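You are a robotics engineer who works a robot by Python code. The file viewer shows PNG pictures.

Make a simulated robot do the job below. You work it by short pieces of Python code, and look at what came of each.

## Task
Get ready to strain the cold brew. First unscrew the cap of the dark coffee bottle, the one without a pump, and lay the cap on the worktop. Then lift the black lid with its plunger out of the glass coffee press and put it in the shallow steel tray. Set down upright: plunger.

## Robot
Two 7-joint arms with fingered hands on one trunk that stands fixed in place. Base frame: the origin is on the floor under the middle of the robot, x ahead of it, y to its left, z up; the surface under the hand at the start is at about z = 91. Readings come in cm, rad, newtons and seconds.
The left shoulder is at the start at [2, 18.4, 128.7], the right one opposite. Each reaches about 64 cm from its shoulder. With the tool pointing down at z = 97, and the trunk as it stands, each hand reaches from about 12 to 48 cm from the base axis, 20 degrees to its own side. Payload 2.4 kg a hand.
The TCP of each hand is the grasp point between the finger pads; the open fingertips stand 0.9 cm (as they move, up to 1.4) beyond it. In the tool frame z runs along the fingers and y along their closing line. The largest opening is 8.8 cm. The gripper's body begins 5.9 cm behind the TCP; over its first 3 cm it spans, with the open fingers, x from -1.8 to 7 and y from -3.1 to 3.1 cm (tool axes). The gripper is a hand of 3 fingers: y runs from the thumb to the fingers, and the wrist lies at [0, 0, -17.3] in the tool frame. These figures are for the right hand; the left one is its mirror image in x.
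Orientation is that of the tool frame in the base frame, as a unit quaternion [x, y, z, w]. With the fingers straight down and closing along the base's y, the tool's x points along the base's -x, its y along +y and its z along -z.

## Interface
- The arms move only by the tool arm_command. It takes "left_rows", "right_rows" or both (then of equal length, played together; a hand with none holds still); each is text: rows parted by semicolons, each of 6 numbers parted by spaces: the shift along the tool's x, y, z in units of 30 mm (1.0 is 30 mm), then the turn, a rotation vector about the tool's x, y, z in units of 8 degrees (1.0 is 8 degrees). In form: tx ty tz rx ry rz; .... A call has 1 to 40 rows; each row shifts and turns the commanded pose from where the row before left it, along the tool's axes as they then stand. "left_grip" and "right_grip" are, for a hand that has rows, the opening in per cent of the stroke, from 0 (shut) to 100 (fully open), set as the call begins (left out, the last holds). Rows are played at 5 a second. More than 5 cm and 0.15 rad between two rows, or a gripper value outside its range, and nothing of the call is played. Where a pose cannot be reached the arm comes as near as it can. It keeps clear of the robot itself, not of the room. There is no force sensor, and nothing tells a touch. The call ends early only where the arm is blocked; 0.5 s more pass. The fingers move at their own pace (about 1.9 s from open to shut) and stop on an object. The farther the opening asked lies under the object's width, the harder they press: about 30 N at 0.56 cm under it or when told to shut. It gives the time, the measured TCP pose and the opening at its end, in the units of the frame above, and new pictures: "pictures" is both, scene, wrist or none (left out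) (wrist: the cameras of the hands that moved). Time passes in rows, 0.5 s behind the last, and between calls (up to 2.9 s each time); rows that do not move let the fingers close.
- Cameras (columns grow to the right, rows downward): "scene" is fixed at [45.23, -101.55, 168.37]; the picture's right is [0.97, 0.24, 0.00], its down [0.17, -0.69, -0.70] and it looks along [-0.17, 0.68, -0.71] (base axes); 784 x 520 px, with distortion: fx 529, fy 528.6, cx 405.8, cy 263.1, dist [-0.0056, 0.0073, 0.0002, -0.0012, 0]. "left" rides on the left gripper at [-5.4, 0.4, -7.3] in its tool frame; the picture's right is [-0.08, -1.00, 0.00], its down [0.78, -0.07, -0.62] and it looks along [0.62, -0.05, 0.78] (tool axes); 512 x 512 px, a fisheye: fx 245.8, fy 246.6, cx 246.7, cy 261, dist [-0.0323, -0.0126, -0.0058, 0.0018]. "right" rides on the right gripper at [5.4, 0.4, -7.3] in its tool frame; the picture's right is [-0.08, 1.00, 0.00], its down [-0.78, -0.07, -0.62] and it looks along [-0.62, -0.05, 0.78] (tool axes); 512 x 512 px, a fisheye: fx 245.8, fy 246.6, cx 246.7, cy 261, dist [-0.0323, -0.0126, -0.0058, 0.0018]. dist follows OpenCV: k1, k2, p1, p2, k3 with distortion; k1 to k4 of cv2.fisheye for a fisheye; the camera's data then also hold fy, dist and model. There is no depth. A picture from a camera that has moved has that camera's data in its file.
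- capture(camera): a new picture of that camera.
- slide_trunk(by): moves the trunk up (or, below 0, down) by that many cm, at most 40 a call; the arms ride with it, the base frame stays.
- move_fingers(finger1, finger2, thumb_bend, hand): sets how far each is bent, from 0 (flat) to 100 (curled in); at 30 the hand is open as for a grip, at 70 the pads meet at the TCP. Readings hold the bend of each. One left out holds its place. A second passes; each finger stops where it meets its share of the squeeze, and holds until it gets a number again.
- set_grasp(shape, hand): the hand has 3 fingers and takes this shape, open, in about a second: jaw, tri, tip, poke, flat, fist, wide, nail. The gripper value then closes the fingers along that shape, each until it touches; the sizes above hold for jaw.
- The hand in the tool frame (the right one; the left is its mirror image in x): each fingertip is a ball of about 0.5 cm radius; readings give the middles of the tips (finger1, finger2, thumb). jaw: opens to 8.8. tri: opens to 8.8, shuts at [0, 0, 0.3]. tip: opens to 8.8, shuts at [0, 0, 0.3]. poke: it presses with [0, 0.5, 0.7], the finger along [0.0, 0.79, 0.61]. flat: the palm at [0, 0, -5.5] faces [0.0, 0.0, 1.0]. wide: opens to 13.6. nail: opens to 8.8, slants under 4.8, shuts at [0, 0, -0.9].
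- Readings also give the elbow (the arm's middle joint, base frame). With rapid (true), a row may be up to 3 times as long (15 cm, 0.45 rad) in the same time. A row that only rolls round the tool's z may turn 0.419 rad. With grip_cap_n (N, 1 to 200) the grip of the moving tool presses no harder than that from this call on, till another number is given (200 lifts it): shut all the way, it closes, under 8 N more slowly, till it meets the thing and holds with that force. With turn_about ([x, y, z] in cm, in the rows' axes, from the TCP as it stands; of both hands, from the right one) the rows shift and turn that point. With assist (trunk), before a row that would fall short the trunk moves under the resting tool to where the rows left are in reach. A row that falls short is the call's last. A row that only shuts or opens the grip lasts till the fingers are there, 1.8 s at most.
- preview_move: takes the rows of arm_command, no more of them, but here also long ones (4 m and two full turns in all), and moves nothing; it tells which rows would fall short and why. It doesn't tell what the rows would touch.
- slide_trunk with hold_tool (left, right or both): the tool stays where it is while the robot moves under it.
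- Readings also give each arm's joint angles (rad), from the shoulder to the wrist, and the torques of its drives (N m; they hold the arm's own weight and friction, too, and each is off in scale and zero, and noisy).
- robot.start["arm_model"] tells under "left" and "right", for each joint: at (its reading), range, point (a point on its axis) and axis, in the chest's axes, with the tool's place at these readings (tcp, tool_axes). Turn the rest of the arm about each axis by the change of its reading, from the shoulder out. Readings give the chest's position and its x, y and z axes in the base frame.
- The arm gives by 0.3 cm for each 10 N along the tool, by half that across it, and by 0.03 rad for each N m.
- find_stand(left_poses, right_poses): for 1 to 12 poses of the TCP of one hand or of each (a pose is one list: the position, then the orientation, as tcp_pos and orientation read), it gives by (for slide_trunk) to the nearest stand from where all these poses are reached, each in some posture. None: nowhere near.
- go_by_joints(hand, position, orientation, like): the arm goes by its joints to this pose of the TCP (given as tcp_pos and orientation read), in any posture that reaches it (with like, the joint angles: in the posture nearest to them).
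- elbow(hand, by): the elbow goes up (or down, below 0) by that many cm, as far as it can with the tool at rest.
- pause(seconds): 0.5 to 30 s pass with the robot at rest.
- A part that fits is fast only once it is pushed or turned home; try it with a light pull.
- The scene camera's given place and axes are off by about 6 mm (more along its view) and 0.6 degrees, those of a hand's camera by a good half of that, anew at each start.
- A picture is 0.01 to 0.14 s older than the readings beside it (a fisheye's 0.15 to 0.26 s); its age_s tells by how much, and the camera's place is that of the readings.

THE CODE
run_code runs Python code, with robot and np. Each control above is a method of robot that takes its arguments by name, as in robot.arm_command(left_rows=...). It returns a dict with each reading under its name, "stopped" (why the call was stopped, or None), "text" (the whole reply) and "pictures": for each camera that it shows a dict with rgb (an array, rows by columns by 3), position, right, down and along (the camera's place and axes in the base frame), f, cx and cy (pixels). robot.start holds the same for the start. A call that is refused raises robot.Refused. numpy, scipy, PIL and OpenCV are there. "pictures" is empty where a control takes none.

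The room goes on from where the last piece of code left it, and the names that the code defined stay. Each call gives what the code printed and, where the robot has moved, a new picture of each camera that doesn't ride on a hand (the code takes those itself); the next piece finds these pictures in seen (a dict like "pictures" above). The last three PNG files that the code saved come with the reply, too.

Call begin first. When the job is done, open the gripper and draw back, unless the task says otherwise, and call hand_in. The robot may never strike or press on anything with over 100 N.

Request:
begin()

```text
The code runs in /workdir/runs/start0.
time_s: 0.0
left_tcp_pos: [27.25, -4.06, 123.14]
left_orientation: [0.0, 1.0, 0.0, 0.001]
left_gripper_width: 8.8
left_shape: jaw
left_bend: [30.0, 30.0, 30.0]
left_fingertips: [[-0.78, 4.95, 0.25], [0.86, 4.85, 0.34], [-0.04, -5.02, 0.29]]
left_joint angles: [2.145, 0.073, 1.414, 1.604, 2.143, 1.461, -0.12]
left_joint torques: [4.92, 1.49, 1.59, -1.08, -0.14, 0.11, 0.02]
left_elbow: [22.29, 17.69, 141.39]
right_tcp_pos: [10.88, -45.18, 128.88]
right_orientation: [0.0, 1.0, 0.0, 0.0]
right_gripper_width: 8.76
right_shape: jaw
right_bend: [30.0, 30.0, 30.0]
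right_fingertips: [[0.84, 5.02, 0.35], [-0.81, 4.87, 0.37], [-0.07, -5.07, 0.34]]
right_joint angles: [2.396, 0.124, -1.787, 1.773, -2.388, 1.478, -0.38]
right_joint torques: [3.06, -2.47, -1.73, -1.89, 0.0, 0.02, 0.06]
right_elbow: [17.64, -23.79, 146.23]
trunk travel left (down, up): [-50.0, 33.0]
chest position: [0.01, -0.14, 128.69]
chest axes: [[1.0, -0.0002, -0.0002], [0.0002, 1.0, 0.0001], [0.0002, -0.0001, 1.0]]
at 0 s; pictures: scene
```

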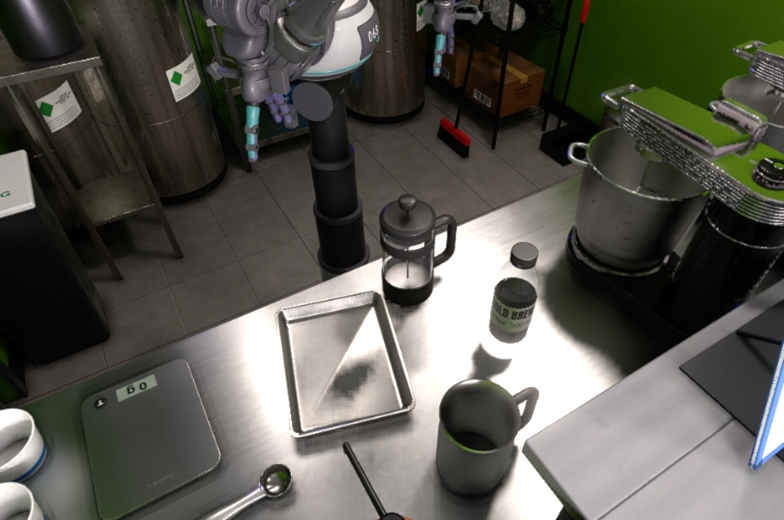

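```python
from PIL import Image
import json
print(robot.start.keys())
print(robot.start['arm_model'])
def save(p,name,scale=1,crop=None):
    im=Image.fromarray(p['rgb'])
    if crop: im=im.crop(crop)
    if scale!=1: im=im.resize((int(im.width*scale),int(im.height*scale)),Image.LANCZOS)
    im.save(name)
P={}
for c in ['scene','left','right']:
    r=robot.capture(camera=c)
    P[c]=r['pictures'][c]
    print({k:v for k,v in P[c].items() if k!='rgb'})
save(P['scene'],'s.png',2)
save(P['left'],'l.png',2)
save(P['right'],'r.png',2)
```

```text
dict_keys(['stopped', 'text', 'time_s', 'left_tcp_pos', 'left_orientation', 'left_gripper_width', 'left_shape', 'left_bend', 'left_fingertips', 'left_joint angles', 'left_joint torques', 'left_elbow', 'right_tcp_pos', 'right_orientation', 'right_gripper_width', 'right_shape', 'right_bend', 'right_fingertips', 'right_joint angles', 'right_joint torques', 'right_elbow', 'trunk travel left (down, up)', 'chest position', 'chest axes', 'pictures', 'arm_model'])
{'left': {'at': [2.14484, 0.07383, 1.41354, 1.60361, 2.14292, 1.46119, -0.11973], 'range': [[-1.15192, 2.96706], [-0.40143, 2.56563], [-2.56563, 2.56563], [0.03491, 2.51327], [-2.86234, 2.86234], [-2.00713, 2.00713], [-3.00197, 3.00197]], 'point': [[1.97, 12.33, 0.02], [1.97, 18.45, 0.02], [7.98, 18.98, 3.91], [22.38, 17.63, 12.74], [25.43, 10.77, 13.38], [27.21, -4.05, 11.73], [27.21, -4.05, 6.23]], 'axis': [[0.0, -1.0, 0.0001], [-0.5432, 0.0001, 0.8396], [-0.8373, -0.0738, -0.5417], [0.5268, 0.1561, -0.8355], [-0.1187, 0.9869, 0.1095], [0.9928, 0.1194, 0.0003], [-0.0002, -0.0001, 1.0]], 'slides': [False, False, False, False, False, False, False], 'tcp': [27.21, -4.05, -5.58], 'tool_axes': [[-1.0, -0.0001, -0.0002], [-0.0001, 1.0, 0.0001], [0.0002, 0.0001, -1.0]]}, 'right': {'at':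 [2.39721, 0.12374, -1.78687, 1.77395, -2.38813, 1.47882, -0.38101], 'range': [[-1.15192, 2.96706], [-0.40143, 2.56563], [-2.56563, 2.56563], [0.03491, 2.51327], [-2.86234, 2.86234], [-2.00713, 2.00713], [-3.00197, 3.00197]], 'point': [[1.97, -12.3, 0.02], [1.97, -18.42, 0.03], [6.8, -19.3, 5.26], [17.42, -23.9, 17.64], [16.41, -31.27, 18.89], [10.85, -45.15, 17.51], [10.85, -45.15, 12.01]], 'axis': [[0.0, -1.0, 0.0001], [0.7356, -0.0001, -0.6774], [0.6722, -0.1233, 0.73], [0.7006, -0.2129, -0.6811], [-0.3701, -0.9245, -0.0917], [0.9284, -0.3717, 0.0003], [0.0002, -0.0003, -1.0]], 'slides': [False, False, False, False, False, False, False], 'tcp': [10.85, -45.15, 0.21], 'tool_axes': [[-1.0, -0.0002, -0.0002], [-0.0002, 1.0, -0.0003], [0.0002, -0.0003, -1.0]]}}
{'position': array([  45.23, -101.55,  168.37]), 'right': array([0.9717, 0.2362, 0.    ]), 'down': array([ 0.1686, -0.6935, -0.7004]), 'along': array([-0.1655,  0.6806, -0.7137]), 'f': 529.0, 'cx': 405.8, 'cy': 263.1, 'fy': 528.6, 'dist': array([-0.0056,  0.0073,  0.0002, -0.0012,  0.    ]), 'model': 'radial', 'age_s': 0.029}
{'position': array([ 32.47,  -3.65, 130.4 ]), 'right': array([ 8.480e-02, -9.964e-01,  2.000e-04]), 'down': array([-0.7816, -0.0664,  0.6203]), 'along': array([-0.6181, -0.0527, -0.7844]), 'f': 245.8, 'cx': 246.7, 'cy': 261.0, 'fy': 246.6, 'dist': array([-0.0323, -0.0126, -0.0058,  0.0018]), 'model': 'fisheye', 'age_s': 0.179}
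{'position': array([  5.62, -44.7 , 135.97]), 'right': array([ 8.640e-02,  9.963e-01, -2.000e-04]), 'down': array([ 0.7808, -0.0676,  0.6211]), 'along': array([ 0.6188, -0.0537, -0.7837]), 'f': 245.8, 'cx': 246.7, 'cy': 261.0, 'fy': 246.6, 'dist': array([-0.0323, -0.0126, -0.0058,  0.0018]), 'model': 'fisheye', 'age_s': 0.219}
at 0 s; pictures: s.png, l.png, r.png
```

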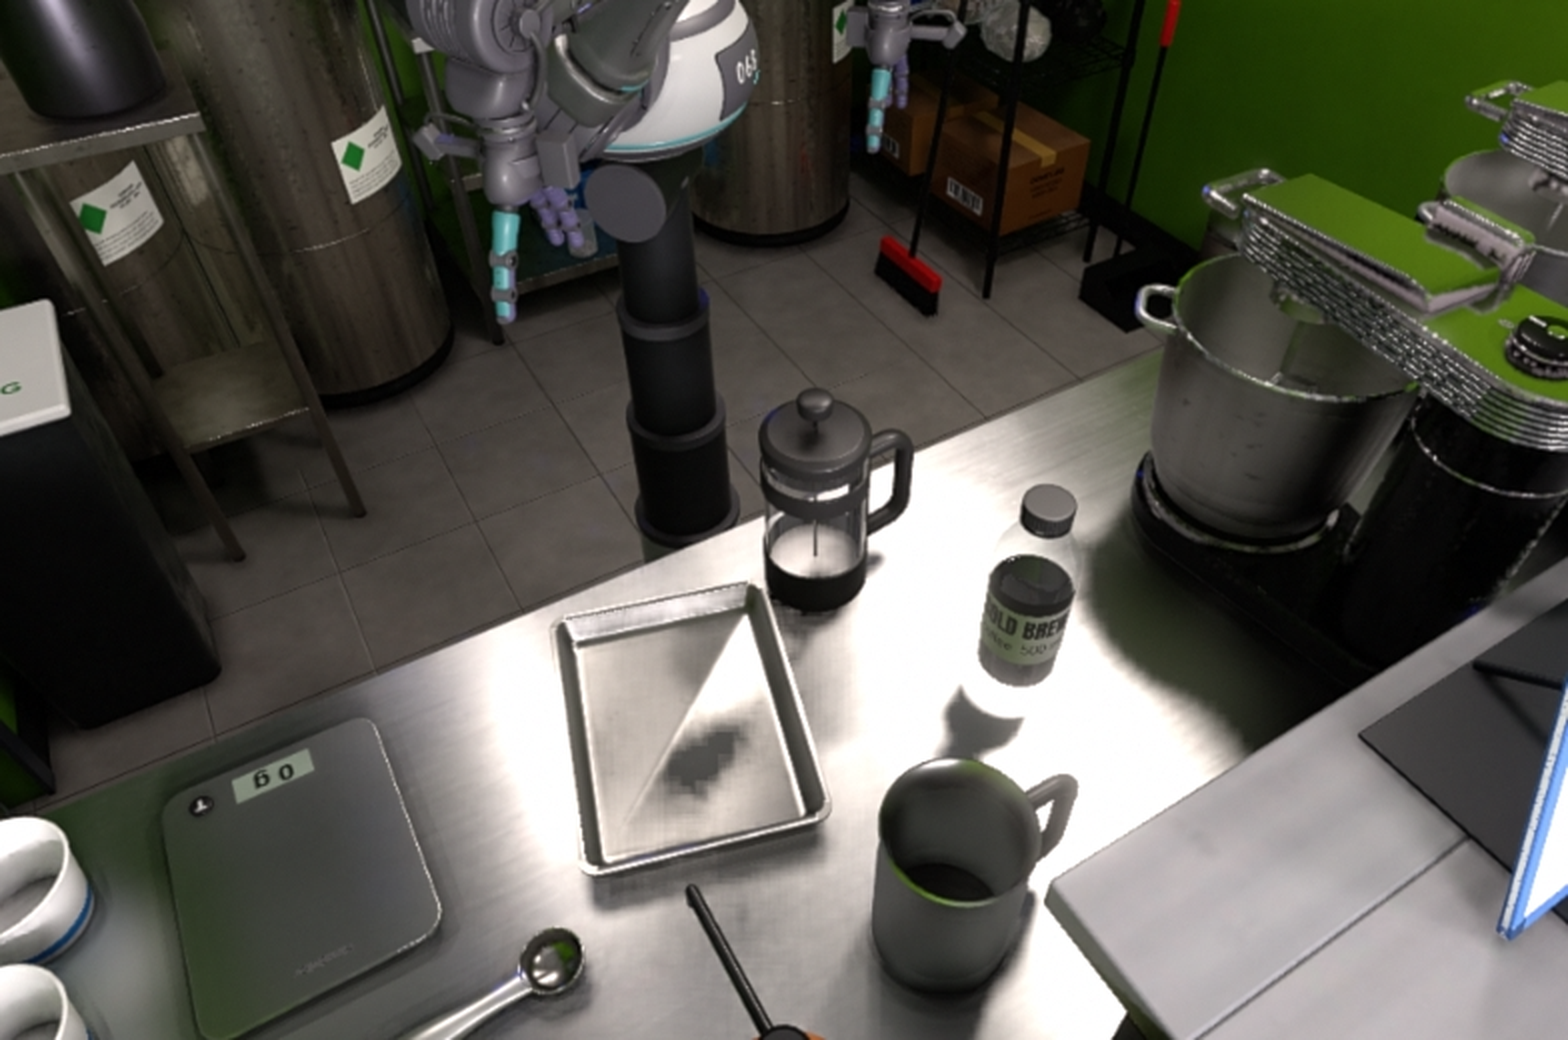

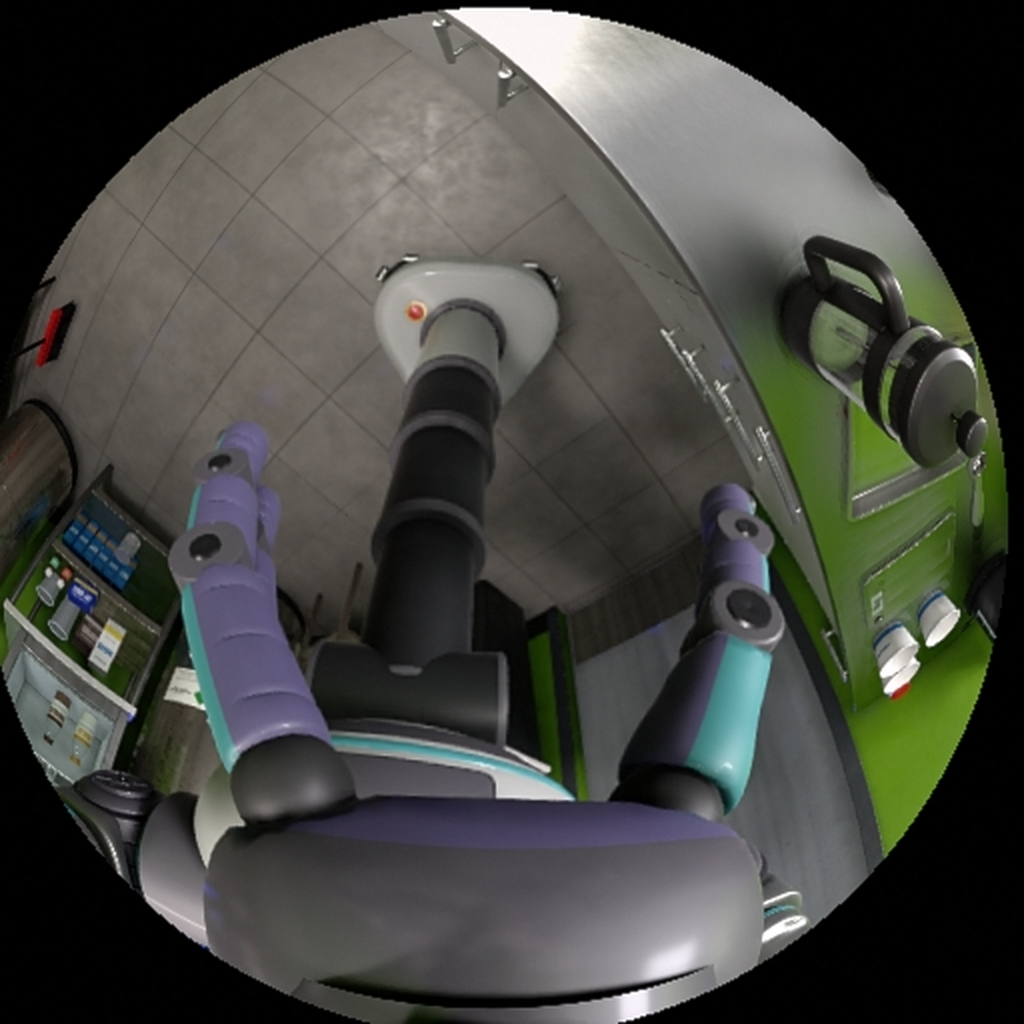

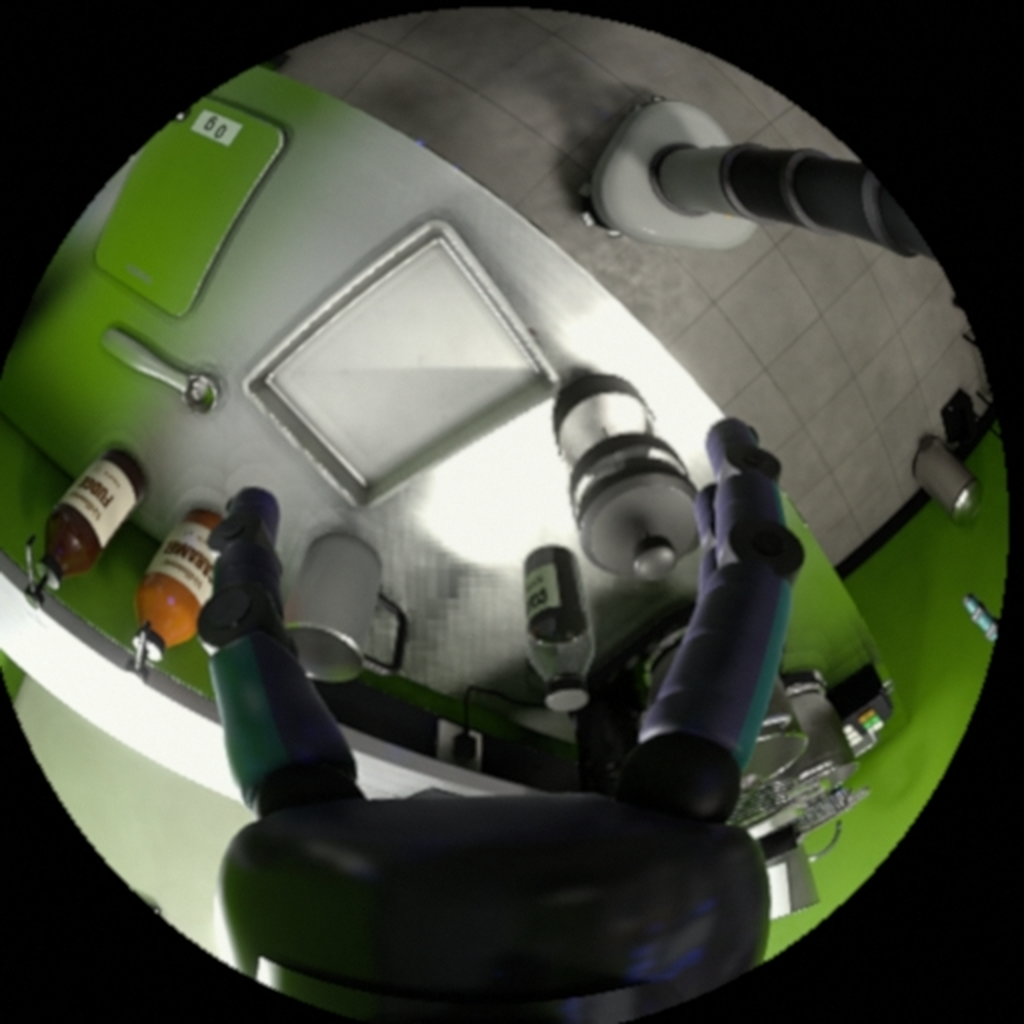

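```python
import cv2
from scipy.spatial.transform import Rotation as Rot
np.set_printoptions(precision=2,suppress=True)
def Kof(p): return np.array([[p['f'],0,p['cx']],[0,p['fy'],p['cy']],[0,0,1.]])
def Rof(p): return np.array([p['right'],p['down'],p['along']]).T
def ray(p,uv):
    uv=np.array(uv,float)
    if p['model']=='fisheye':
        x=(uv[0]-p['cx'])/p['f']; y=(uv[1]-p['cy'])/p['fy']; td=np.hypot(x,y); k=p['dist']; t=td
        for i in range(30):
            fn=t*(1+k[0]*t**2+k[1]*t**4+k[2]*t**6+k[3]*t**8)-td
            d=1+3*k[0]*t**2+5*k[1]*t**4+7*k[2]*t**6+9*k[3]*t**8
            t-=fn/d
        v=np.array([x/max(td,1e-9)*np.sin(t),y/max(td,1e-9)*np.sin(t),np.cos(t)])
    else:
        q=cv2.undistortPoints(uv.reshape(1,1,2),Kof(p),np.array(p['dist'])).ravel(); v=np.array([q[0],q[1],1.])
    v=Rof(p)@v
    return np.array(p['position'],float),v/np.linalg.norm(v)
def proj(p,X):
    X=np.atleast_2d(np.array(X,float)); c=(X-p['position'])@Rof(p)
    if p['model']=='fisheye':
        r=np.hypot(c[:,0],c[:,1]); t=np.arctan2(r,c[:,2]); k=p['dist']
        td=t*(1+k[0]*t**2+k[1]*t**4+k[2]*t**6+k[3]*t**8)
        return np.c_[p['cx']+p['f']*td*c[:,0]/r,p['cy']+p['fy']*td*c[:,1]/r]
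    return cv2.projectPoints(c,np.zeros(3),np.zeros(3),Kof(p),np.array(p['dist']))[0].reshape(-1,2)
def onz(p,uv,z):
    o,d=ray(p,uv); return o+d*(z-o[2])/d[2]
def tri(obs):
    A=np.zeros((3,3));b=np.zeros(3);rs=[]
    for p,uv in obs:
        o,d=ray(p,uv);M=np.eye(3)-np.outer(d,d);A+=M;b+=M@o;rs.append((o,M))
    X=np.linalg.solve(A,b)
    return X,[round(float(np.linalg.norm(M@(X-o))),2) for o,M in rs]
S,L,R=P['scene'],P['left'],P['right']
print('knob',tri([(S,(407.5,201)),(L,(486,216)),(R,(327,279))]))
print('cap',tri([(S,(524.5,250)),(R,(284,349))]))
for s,r in [((276,311),(219,110)),((378,290),(280,189)),((416,408),(181,253)),((293,438),(122,193))]:
    print('tray',tri([(S,s),(R,r)]),onz(S,s,93.5))
print('bottle base',onz(S,(508,335),91))
print('press base',onz(S,(407,291),91))
print('edge',onz(S,(100,372),91),onz(S,(560,184),91))
print('pitcher',onz(S,(470,470),91))
save(S,'s.png',5,(360,170,580,390))
```

```text
knob (array([ 28.73, -35.12, 112.59]), [0.82, 0.29, 0.7])
cap (array([ 48.97, -40.53, 110.93]), [0.67, 0.67])
tray (array([  7.76, -48.88,  94.71]), [0.76, 0.76]) [  7.8  -47.61  93.5 ]
tray (array([ 23.77, -39.26,  93.41]), [1.1, 1.1]) [ 24.45 -38.31  93.5 ]
tray (array([ 36.35, -61.36,  93.64]), [0.85, 0.85]) [ 36.93 -60.63  93.5 ]
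tray (array([ 19.84, -70.42,  94.2 ]), [0.62, 0.62]) [ 20.15 -69.81  93.5 ]
bottle base [ 49.57 -41.12  91.  ]
press base [ 29.32 -35.12  91.  ]
edge [-17.17 -65.34  91.  ] [57.05  6.93 91.  ]
pitcher [ 46.7  -67.28  91.  ]
at 0 s; pictures: s.png
```

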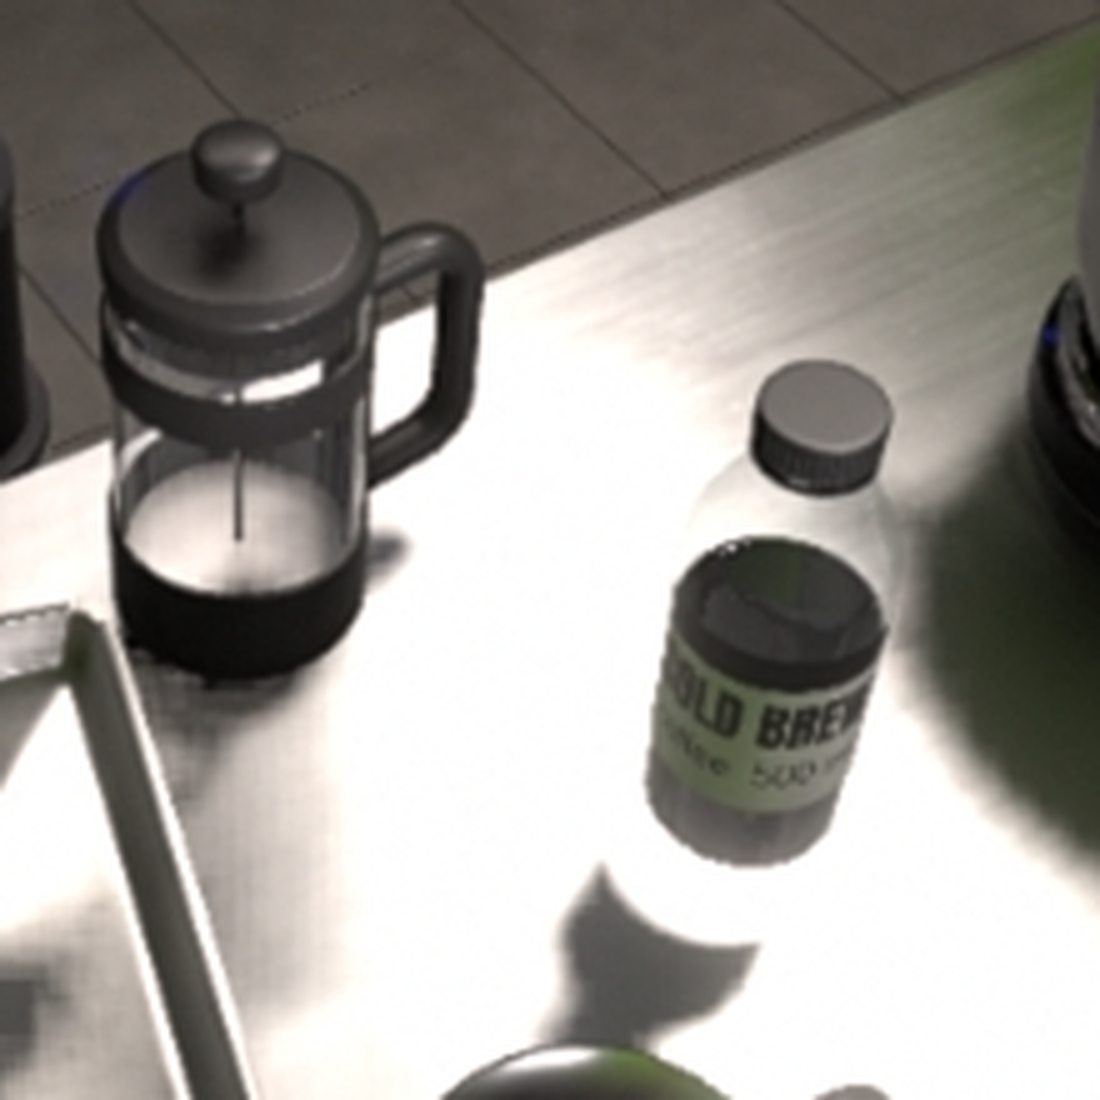

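```python
from scipy.spatial.transform import Slerp
from scipy.optimize import least_squares
AM=robot.start['arm_model']
ST={'r':robot.start}
def upd(r):
    ST['r']={**ST['r'],**{k:v for k,v in r.items() if k!='pictures'}}; return r
def pose(h):
    r=ST['r']; return np.array(r[h+'_tcp_pos'],float),Rot.from_quat(r[h+'_orientation'])
def fk(h,q,chest_z=128.69):
    m=AM[h]; Rr=np.eye(3); t=np.zeros(3); pts=[]
    for i in range(7):
        p=np.array(m['point'][i]); a=np.array(m['axis'][i]); a=a/np.linalg.norm(a)
        pts.append(Rr@p+t)
        Ri=Rot.from_rotvec(a*(q[i]-m['at'][i])).as_matrix()
        t=t+Rr@(p-Ri@p); Rr=Rr@Ri
    off=np.array([0.01,-0.14,chest_z])
    return Rr@np.array(m['tcp'])+t+off, Rr@np.array(m['tool_axes']).T, np.array(pts)+off
def ori(yaw,pitch,roll=0):
    # tool z: heading yaw (deg), pitch below horizontal; roll 0: tool x is downward/backward
    y,p=np.radians([yaw,pitch])
    z=np.array([np.cos(y)*np.cos(p),np.sin(y)*np.cos(p),-np.sin(p)])
    yy=np.array([-np.sin(y),np.cos(y),0]); x=np.cross(yy,z)
    return Rot.from_matrix(np.array([x,yy,z]).T)*Rot.from_rotvec([0,0,np.radians(roll)])
def mkrows(p0,r0,wps,step=2.0,astep=7,n=None):
    rows=[]
    for p1,r1 in wps:
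        p1=np.array(p1,float)
        ang=np.degrees((r0.inv()*r1).magnitude())
        k=n or max(1,int(np.ceil(max(np.linalg.norm(p1-p0)/step,ang/astep))))
        rv=(r0.inv()*r1).as_rotvec(); pa,ra=p0,r0
        for i in range(1,k+1):
            pb=p0+(p1-p0)*i/k; rb=r0*Rot.from_rotvec(rv*i/k)
            rows.append(np.r_[ra.inv().apply(pb-pa)/3,np.degrees((ra.inv()*rb).as_rotvec())/8]); pa,ra=pb,rb
        p0,r0=p1,r1
    return rows
def txt(rows): return '; '.join(' '.join('%.4f'%v for v in r) for r in rows)
def status(h):
    r=ST['r']; p,R_=pose(h); M=R_.as_matrix()
    print(h,'tcp',p,'z',M[:,2],'y',M[:,1],'w',r[h+'_gripper_width'],'q',r[h+'_joint angles'],'el',r[h+'_elbow'],'chest',r['chest position'][2],'stopped',r.get('stopped'))
def prev(h,wps,**k):
    p0,r0=pose(h); rows=mkrows(p0,r0,wps,**k)
    r=robot.preview_move(**{h+'_rows':txt(rows[:40])}); print(len(rows),r['text']); return r
def move(h,wps,grip=None,step=2.0,astep=7,quiet=False,**kw):
    p0,r0=pose(h); rows=mkrows(p0,r0,wps,step,astep)
    for i in range(0,len(rows),40):
        a={h+'_rows':txt(rows[i:i+40]),**kw}
        if grip is not None: a[h+'_grip']=grip
        r=upd(robot.arm_command(**a))
        if r['stopped']: print('STOP',r['text']); break
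    p,R_=pose(h)
    if not quiet:
        status(h); print('  err',p-np.array(wps[-1][0]),round(np.degrees((R_.inv()*wps[-1][1]).magnitude()),2))
    return r
def cap_(c):
    return robot.capture(camera=c)['pictures'][c]
print(fk('right',robot.start['right_joint angles']))
print(ori(0,90).as_quat())
for n,uv,z in [('mixer base left',(567,250),92),('mixer base front',(600,297),91),('mixer base 2',(680,345),91),('bowl handle',(570,150),112),('handle',(452,225),105),('counter corner',(526,445),115)]:
    print(n,onz(S,uv,z))
print('handle',tri([(S,(450,219)),(L,(441,137))]),tri([(S,(448,251)),(L,(408,123))]))
```

```text
(array([ 10.86, -45.32, 128.9 ]), array([[-1.,  0., -0.],
       [ 0.,  1., -0.],
       [ 0., -0., -1.]]), array([[  1.98, -12.44, 128.71],
       [  1.98, -18.56, 128.72],
       [  6.82, -19.44, 133.94],
       [ 17.45, -24.05, 146.31],
       [ 16.44, -31.42, 147.57],
       [ 10.89, -45.3 , 146.2 ],
       [ 10.88, -45.31, 140.7 ]]))
[0. 1. 0. 0.]
mixer base left [ 59.15 -17.11  92.  ]
mixer base front [ 65.91 -27.82  91.  ]
mixer base 2 [ 79.64 -36.1   91.  ]
bowl handle [ 55.29 -11.27 112.  ]
handle [ 36.37 -29.77 105.  ]
counter corner [ 51.59 -73.86 115.  ]
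handle (array([ 35.27, -28.4 , 105.12]), [0.47, 0.47]) (array([ 35.38, -28.24,  96.83]), [0.44, 0.44])
at 0 s; pictures: none, as the robot has not moved
```

```python
prev('right',[([30,-50,124],ori(10,65))])
move('right',[([30,-50,124],ori(10,65))])
R1=cap_('right'); save(R1,'r1.png',2)
move('right',[([44,-44,122],ori(5,55))])
R2=cap_('right'); save(R2,'r2.png',2)
```

```text
11 every row is in reach
right fingertips at the last pose, as now bent (base frame): [[28.6, -45.3, 123.3], [30.0, -45.0, 124.0], [31.0, -54.9, 123.7]]
right tcp [ 29.99 -50.05 123.82] z [ 0.42  0.08 -0.9 ] y [-0.18  0.98  0.  ] w 8.76 q [2.276, 0.377, -1.342, 1.244, -1.923, 1.424, -0.143] el [18.33, -29.31, 141.69] chest 128.69 stopped None
  err [-0.01 -0.05 -0.18] 0.38
right tcp [ 44.12 -43.96 122.  ] z [ 0.57  0.05 -0.82] y [-0.08  1.   -0.  ] w 8.76 q [2.073, 0.222, -1.126, 1.065, -1.681, 1.197, 0.215] el [22.44, -26.0, 138.7] chest 128.69 stopped None
  err [0.12 0.04 0.  ] 0.53
at 5 s; pictures: scene, r1.png, r2.png
```

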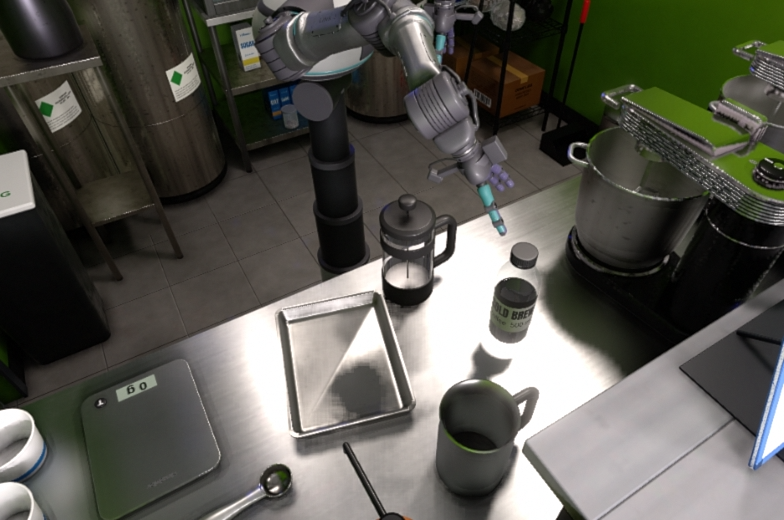

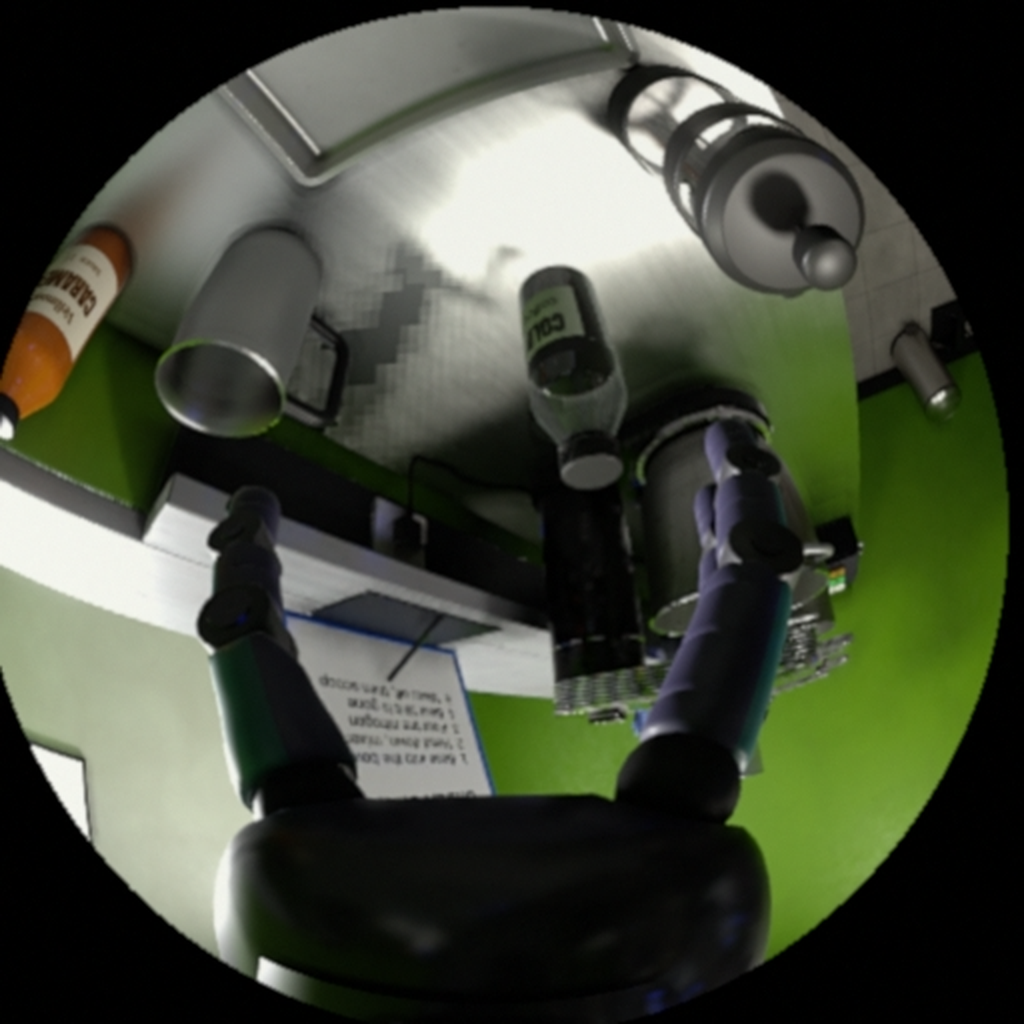

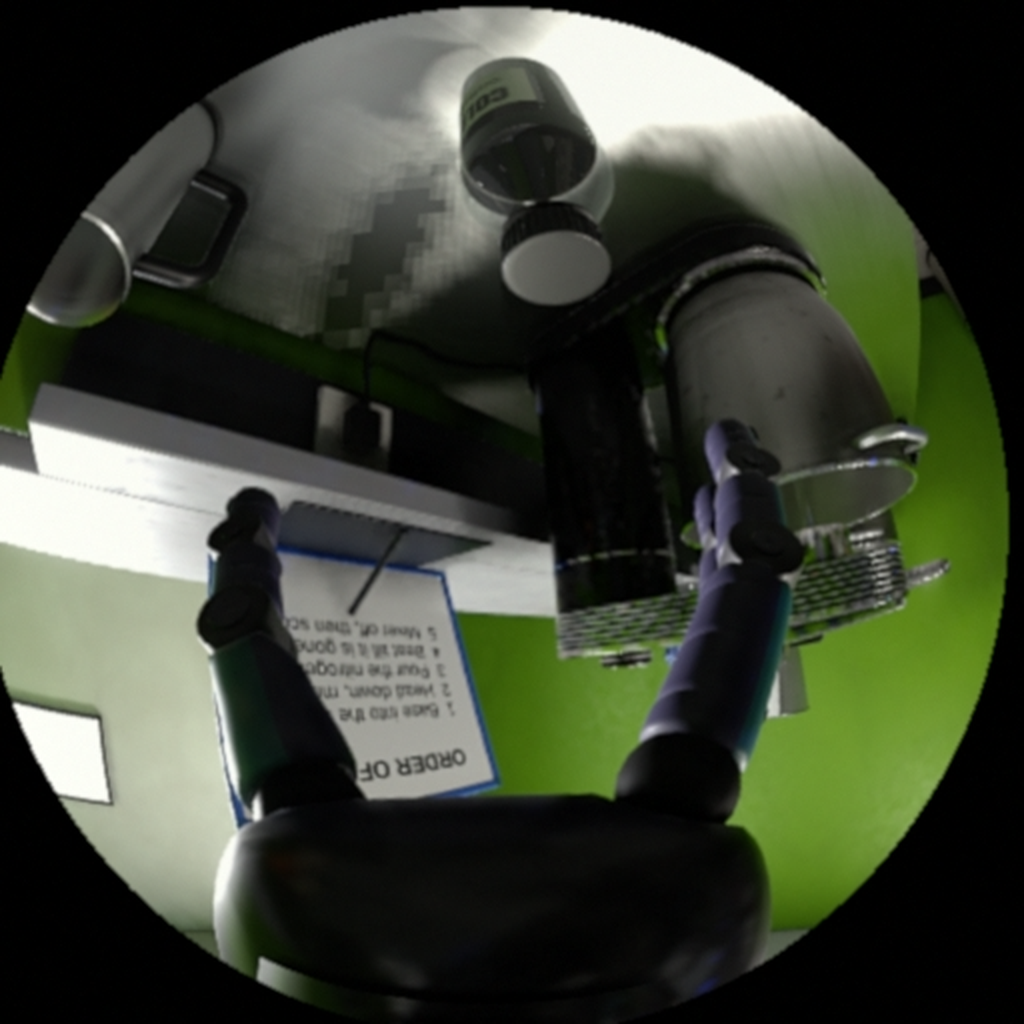

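```python
from PIL import ImageDraw
print('cap',tri([(R1,(295.5,235)),(R2,(278,133.5)),(R,(284,349))]))
print('cap+S',tri([(S,(524.5,250.2)),(R1,(295.5,235)),(R2,(278,133.5)),(R,(284,349))]))
print('knob',tri([(R1,(413,129)),(R,(327,279)),(L,(486,216))]))
def circ(c,r,z,n=48):
    a=np.linspace(0,2*np.pi,n); return np.c_[c[0]+r*np.cos(a),c[1]+r*np.sin(a),np.full(n,z)]
def overlay(p,curves,crop,scale,name=None,gamma=1):
    rgb=(255*(p['rgb']/255.)**gamma).astype(np.uint8)
    im=Image.fromarray(rgb).crop(crop); im=im.resize((int(im.width*scale),int(im.height*scale)),Image.LANCZOS); d=ImageDraw.Draw(im)
    for c in curves:
        uv=(proj(p,c)+0.5-np.array(crop[:2]))*scale
        if len(uv)==1: d.ellipse([uv[0,0]-2,uv[0,1]-2,uv[0,0]+2,uv[0,1]+2],fill=(255,0,0))
        else: d.line([tuple(x) for x in uv],fill=(255,0,0),width=1)
    if name: im.save(name)
    return im
def cat(ims,name):
    W=sum(i.width for i in ims);H=max(i.height for i in ims);o=Image.new('RGB',(W,H));x=0
    for i in ims:o.paste(i,(x,0));x+=i.width
    o.save(name)
B=tri([(R1,(295.5,235)),(R2,(278,133.5)),(R,(284,349))])[0]
cv=[circ(B,2.0,B[2]),circ(B,2.0,B[2]-1.7),circ(B,3.5,91),circ(B,3.5,101),circ(B,3.5,104)]
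cat([overlay(R1,cv,(240,120,340,260),6,gamma=.7),overlay(R2,cv,(215,20,325,160),6,gamma=.7),overlay(S,cv,(480,230,550,370),6)],'o.png')
```

```text
cap (array([ 48.77, -40.98, 110.71]), [0.3, 0.07, 0.23])
cap+S (array([ 48.88, -40.8 , 110.91]), [0.86, 0.22, 0.35, 0.48])
knob (array([ 28.5 , -35.59, 112.35]), [0.24, 0.15, 0.13])
at 5 s; pictures: o.png
```

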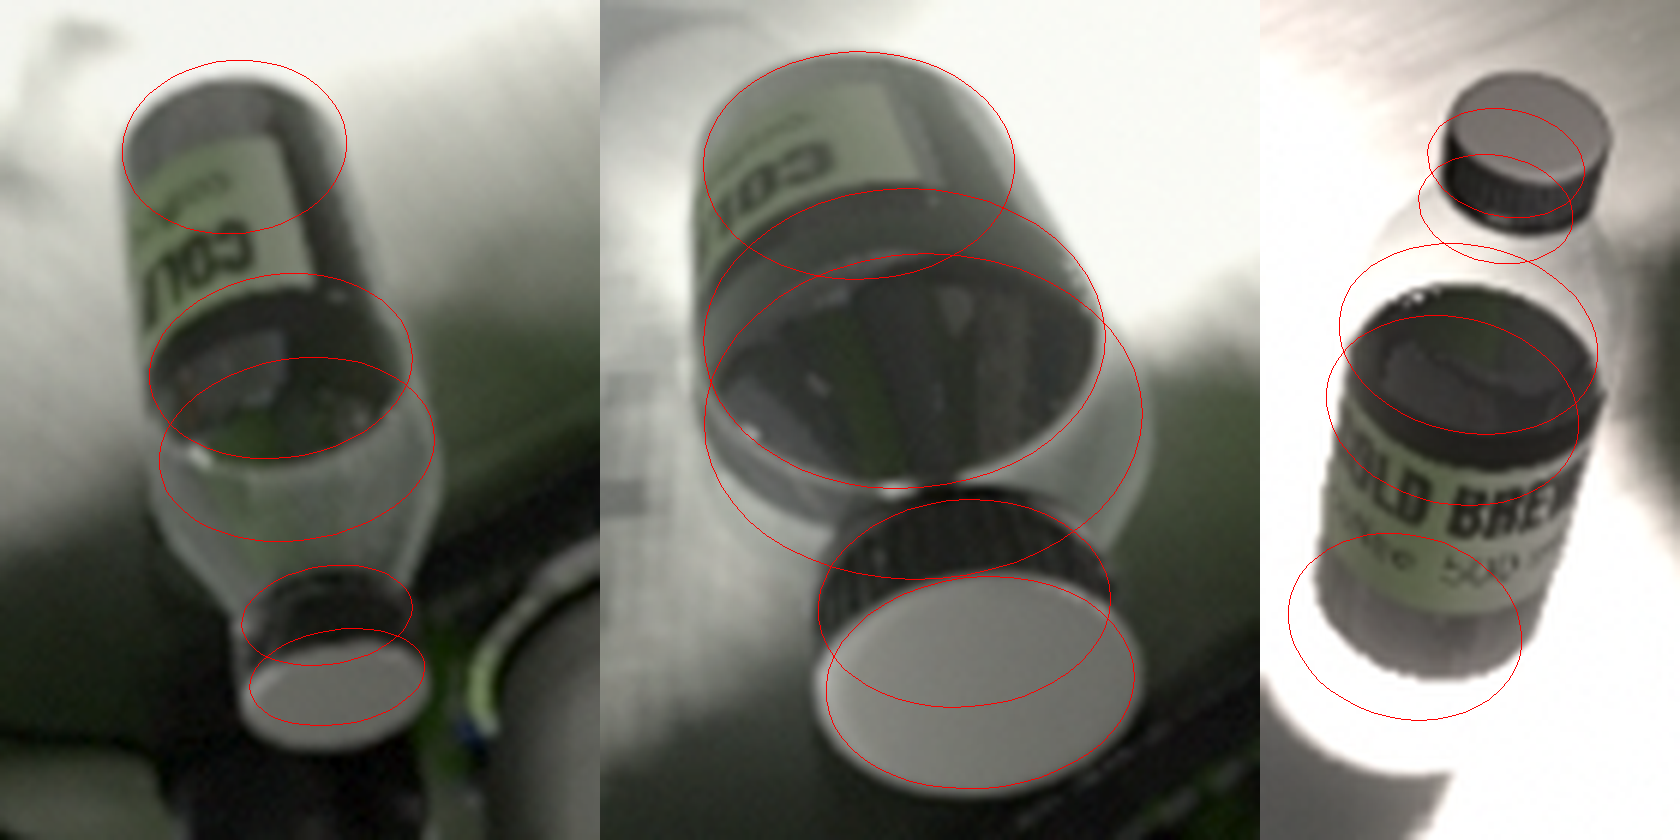

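```python
S2=seen['scene']
save(S2,'s.png',5,(380,0,640,260))
print('mixer handle',tri([(S,(607,97)),(R2,(473,283))]))
print('bowl handle',tri([(S,(571,152)),(R2,(462,218))]))
PR=np.array([28.5,-35.6]); B=np.array([48.9,-41.0])
def ik(h,p,R_,cz,q0,elb=None,w=0.02):
    rg=np.array(AM[h]['range']); Rm=R_.as_matrix()
    def f(q):
        t,M,pts=fk(h,q,cz)
        return np.r_[t-p,20*Rot.from_matrix(Rm.T@M).as_rotvec(),w*(q-q0),[] if elb is None else 0.05*(pts[3]-elb)]
    s=least_squares(f,np.clip(q0,rg[:,0]+.02,rg[:,1]-.02),bounds=(rg[:,0]+.01,rg[:,1]-.01))
    return s.x,np.linalg.norm(s.fun[:6])
obst=np.vstack([circ(PR,4.8,110),circ(PR,4.8,105),circ(PR,1.3,113),[[35.8,-28.3,z] for z in (97,100,103,106)],[[34,-30,107]]])
def clear(h,q,cz):
    t,M,pts=fk(h,q,cz)
    seg=[pts[3]+(pts[5]-pts[3])*s for s in np.linspace(0,1,20)]+[pts[5]+(t-pts[5])*s for s in np.linspace(0,.7,10)]
    return min(np.linalg.norm(obst-s,axis=1).min() for s in seg)
q0=np.array(ST['r']['right_joint angles'])
for cz in (116,122):
  for yaw in (-50,-60,-70,-80):
    for pit in (30,):
        q,e=ik('right',np.r_[B,102],ori(yaw,pit),cz,q0)
        print(cz,yaw,pit,q,round(e,2),'clear',round(clear('right',q,cz),1),fk('right',q,cz)[2][[3,5]].ravel())
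```

```text
mixer handle (array([ 59.3 ,  -8.98, 122.44]), [0.25, 0.25])
bowl handle (array([ 55.09, -13.99, 113.7 ]), [0.36, 0.36])
116 -50 30 [ 1.79 -0.26 -0.98  1.35 -1.16  0.09  0.77] 0.0 clear 5.8 [ 25.44 -14.61 119.66  39.27 -29.53 110.65]
116 -60 30 [ 1.91 -0.09 -0.61  1.2  -0.99 -0.34  0.4 ] 0.0 clear 7.1 [ 25.27 -17.79 122.04  41.41 -28.03 110.65]
116 -70 30 [ 1.86 -0.03 -0.51  0.99 -0.84 -0.63  0.27] 0.0 clear 8.5 [ 25.57 -19.07 120.75  43.77 -26.92 110.65]
116 -80 30 [ 1.74  0.04 -0.43  0.65 -0.75 -0.95  0.17] 0.0 clear 8.8 [ 25.9  -20.73 117.6   46.29 -26.25 110.65]
122 -50 30 [ 1.78 -0.04 -0.58  1.24 -1.98 -0.26  1.33] 0.0 clear 5.9 [ 25.87 -18.96 124.92  39.27 -29.53 110.65]
122 -60 30 [ 1.7  -0.1  -0.67  1.09 -1.   -0.32  0.56] 0.0 clear 7.2 [ 26.01 -17.88 123.1   41.41 -28.03 110.65]
122 -70 30 [ 1.66 -0.01 -0.52  0.85 -0.86 -0.63  0.37] 0.0 clear 8.6 [ 26.02 -19.7  121.94  43.77 -26.92 110.65]
122 -80 30 [ 1.42  0.13 -0.34  0.23 -0.77 -1.06  0.14] 0.06 clear 7.9 [ 24.97 -22.56 116.14  46.21 -26.25 110.67]
at 5 s; pictures: s.png
```

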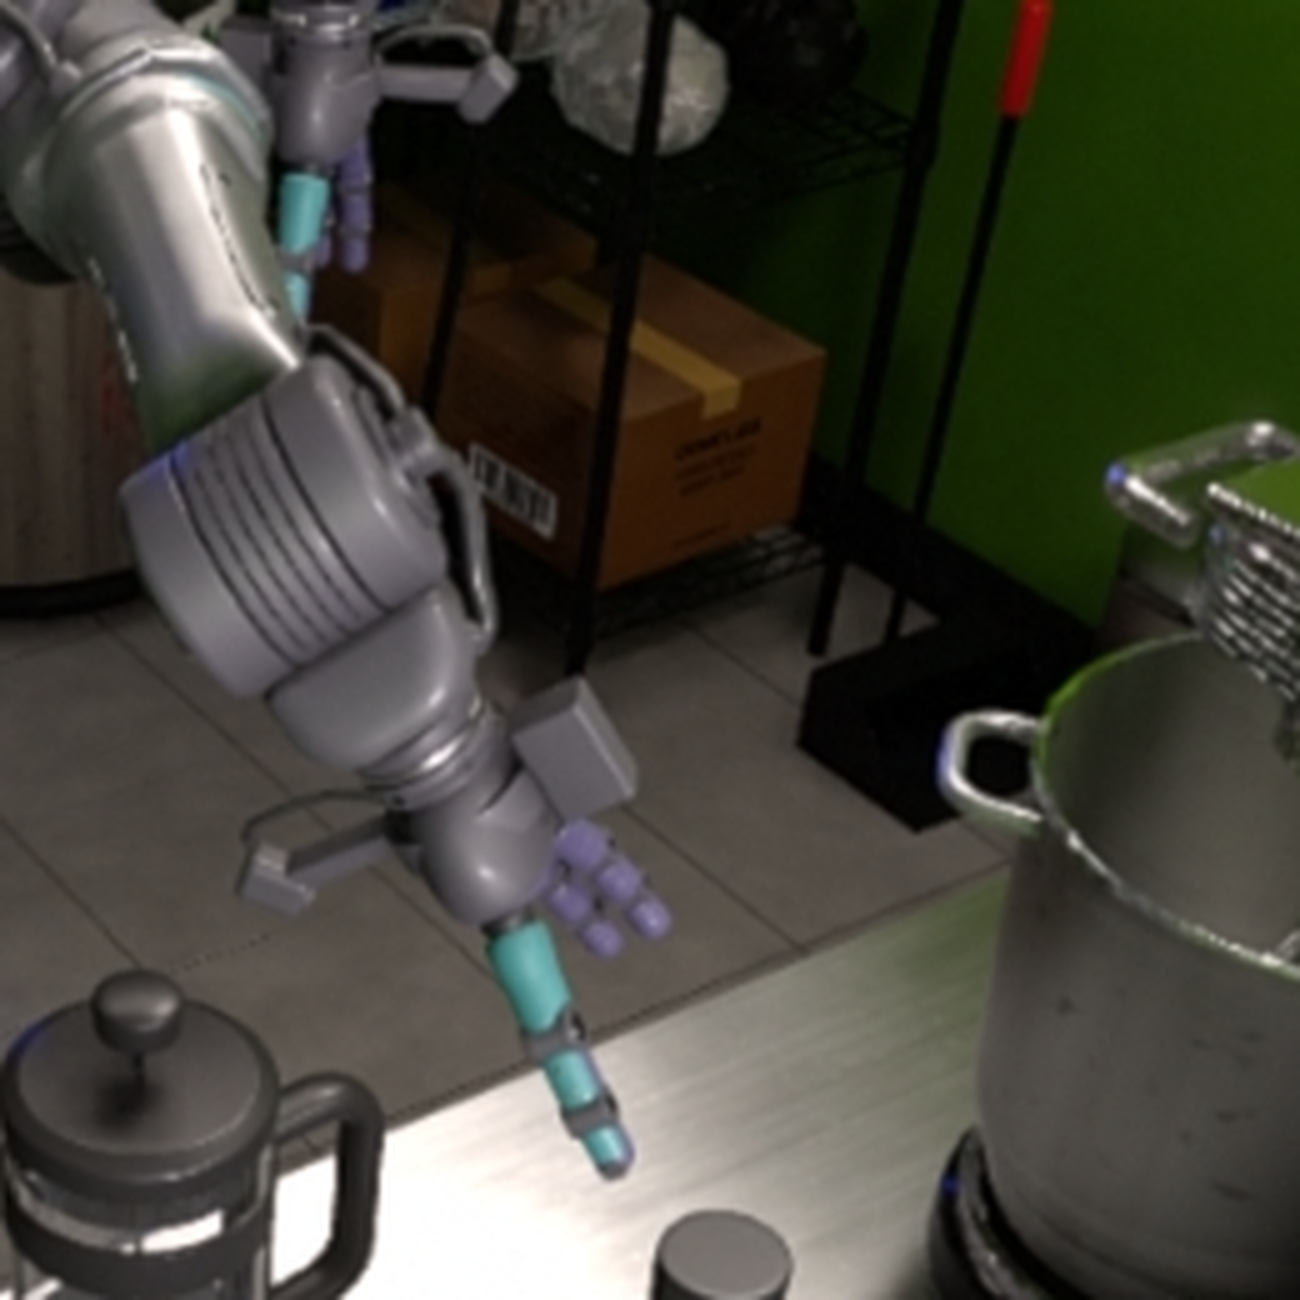

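```python
move('left',[([28,20,126],ori(0,90))],step=3)
r=upd(robot.slide_trunk(by=-9,hold_tool='right')); status('right'); status('left')
G=ori(-70,28); fw=np.array([np.cos(np.radians(-70)),np.sin(np.radians(-70)),0])
p=np.r_[B,118]-6*fw
prev('right',[(p,G)])
move('right',[(p,G)])
r=upd(robot.set_grasp(shape='wide',hand='right')); print(r['text'])
R3=cap_('right'); save(R3,'r1.png',2)
```

```text
left tcp [ 27.83  19.94 125.82] z [ 0.  0. -1.] y [0. 1. 0.] w 8.8 q [2.278, 0.976, 1.328, 1.976, 2.066, 1.74, -0.578] el [14.26, 36.82, 138.14] chest 128.69 stopped None
  err [-0.17 -0.06 -0.18] 0.0
right tcp [ 44.02 -44.   122.  ] z [ 0.57  0.05 -0.82] y [-0.08  1.   -0.  ] w 8.76 q [2.183, 0.295, -1.241, 0.744, -1.801, 1.393, 0.489] el [20.45, -27.54, 132.07] chest 119.9 stopped None
left tcp [ 28.07  19.95 117.  ] z [ 0.  0. -1.] y [0. 1. 0.] w 8.8 q [2.253, 0.977, 1.353, 1.977, 2.056, 1.747, -0.569] el [14.33, 36.64, 129.38] chest 119.9 stopped None
12 every row is in reach
right fingertips at the last pose, as now bent (base frame): [[51.5, -33.6, 117.2], [51.7, -34.3, 118.6], [42.3, -37.3, 117.9]]
right tcp [ 46.97 -35.32 118.08] z [ 0.3  -0.83 -0.47] y [ 0.94  0.34 -0.  ] w 8.76 q [1.339, -0.393, -2.327, 1.25, -1.658, 1.159, 2.117] el [24.48, -10.93, 116.25] chest 119.65 stopped None
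  err [0.12 0.04 0.08] 0.42
time_s: 13.2
left_tcp_pos: [27.83, 19.99, 116.83]
left_orientation: [0.0, 1.0, 0.0, 0.001]
left_gripper_width: 8.8
left_shape: jaw
left_bend: [30.0, 30.0, 30.0]
left_fingertips: [[-0.78, 4.95, 0.25], [0.86, 4.85, 0.34], [-0.04, -5.02, 0.29]]
left_joint angles: [2.258, 0.976, 1.356, 1.974, 2.061, 1.752, -0.569]
left_joint torques: [3.92, -1.89, 1.81, -0.57, -0.11, 0.11, 0.06]
left_elbow: [14.47, 36.58, 129.04]
right_tcp_pos: [46.96, -35.35, 118.09]
right_orientation: [0.492, 0.702, -0.295, 0.422]
right_gripper_width: 13.1
right_shape: wide
right_bend: [1.0, 1.0, 0.0]
right_fingertips: [[0.82, 6.76, -0.9], [-0.85, 6.8, -0.9], [0.0, -7.23, -1.43]]
right_joint angles: [1.339, -0.393, -2.325, 1.251, -1.656, 1.159, 2.114]
right_joint torques: [7.38, -0.13, -1.97, 0.77, -0.07, -0.19, 0.04]
right_elbow: [24.48, -10.93, 116.25]
trunk travel left (down, up): [-41.0, 42.0]
chest position: [0.02, 0.04, 119.65]
chest axes: [[1.0, 0.0, -0.0003], [0.0, 1.0, -0.0001], [0.0003, 0.0001, 1.0]]
at 13 s; pictures: scene, r1.png
```

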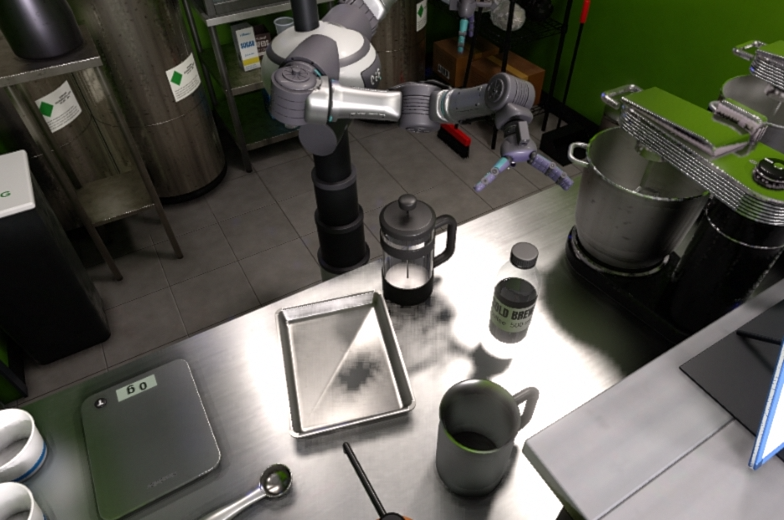

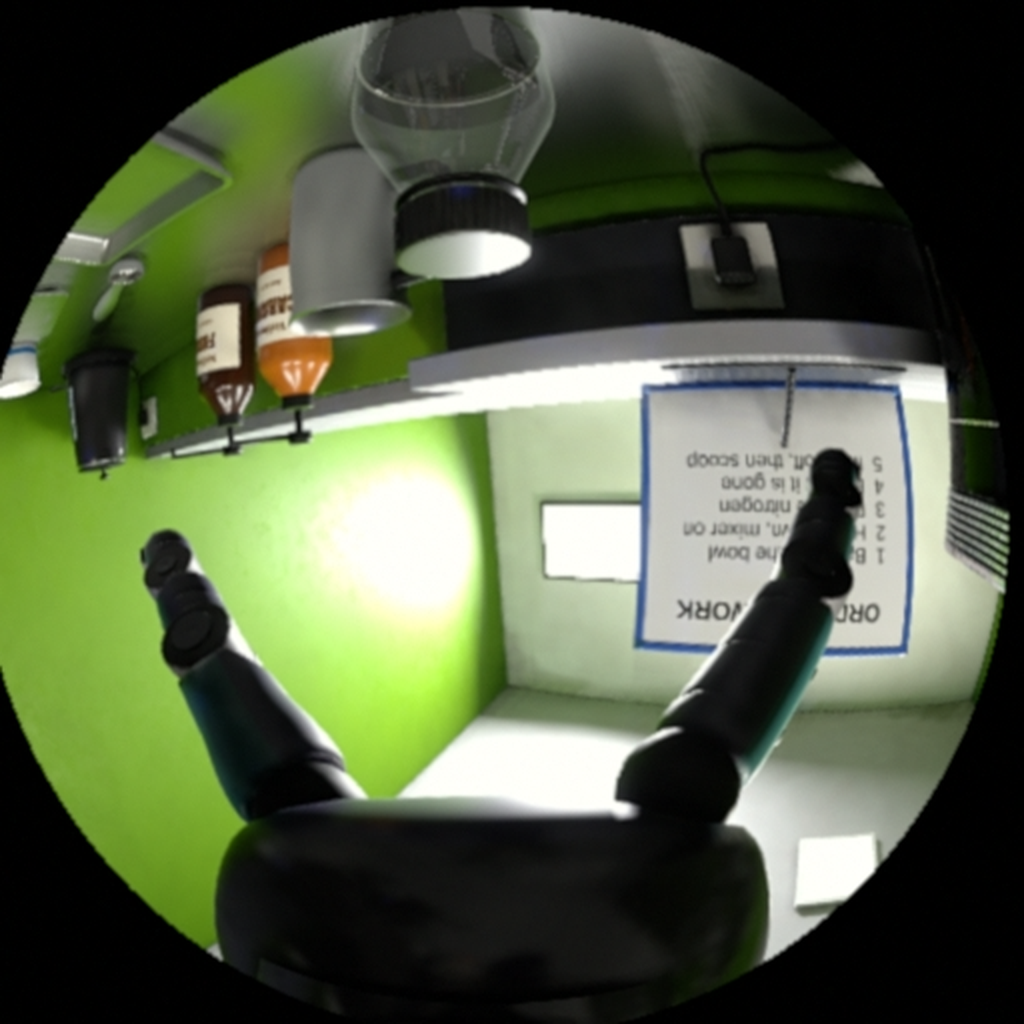

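```python
X,e=tri([(R1,(295.5,235)),(R2,(278,133.5)),(R3,(231.8,127.3))]);print(X,e)
X,e=tri([(R2,(278,133.5)),(R3,(231.8,127.3))]);print(X,e)
cv=[circ(X,2.1,X[2]),circ(X,2.1,X[2]-1.8),circ(X,3.6,102.5),circ(X,3.6,105)]
overlay(R3,cv,(150,0,310,160),6,'o.png',gamma=.7)
p=np.r_[B,108]-6*fw
prev('right',[(p,G),(np.r_[B,102]-6*fw,G),(np.r_[B,102],G)])
move('right',[(p,G)],step=1.5)
R4=cap_('right'); save(R4,'r1.png',2)
```

```text
[ 48.43 -41.1  111.05] [0.21, 0.07, 0.14]
[ 48.38 -41.06 110.96] [0.04, 0.04]
12 every row is in reach
right fingertips at the last pose, as now bent (base frame): [[54.9, -37.6, 101.6], [55.1, -38.3, 103.1], [41.6, -42.4, 102.6]]
right tcp [ 46.8  -35.51 107.82] z [ 0.3  -0.83 -0.47] y [0.94 0.34 0.  ] w 13.58 q [1.079, -0.415, -2.309, 1.302, -1.611, 1.007, 2.271] el [22.68, -10.66, 110.16] chest 119.59 stopped None
  err [-0.05 -0.15 -0.18] 0.07
at 15 s; pictures: scene, o.png, r1.png
```

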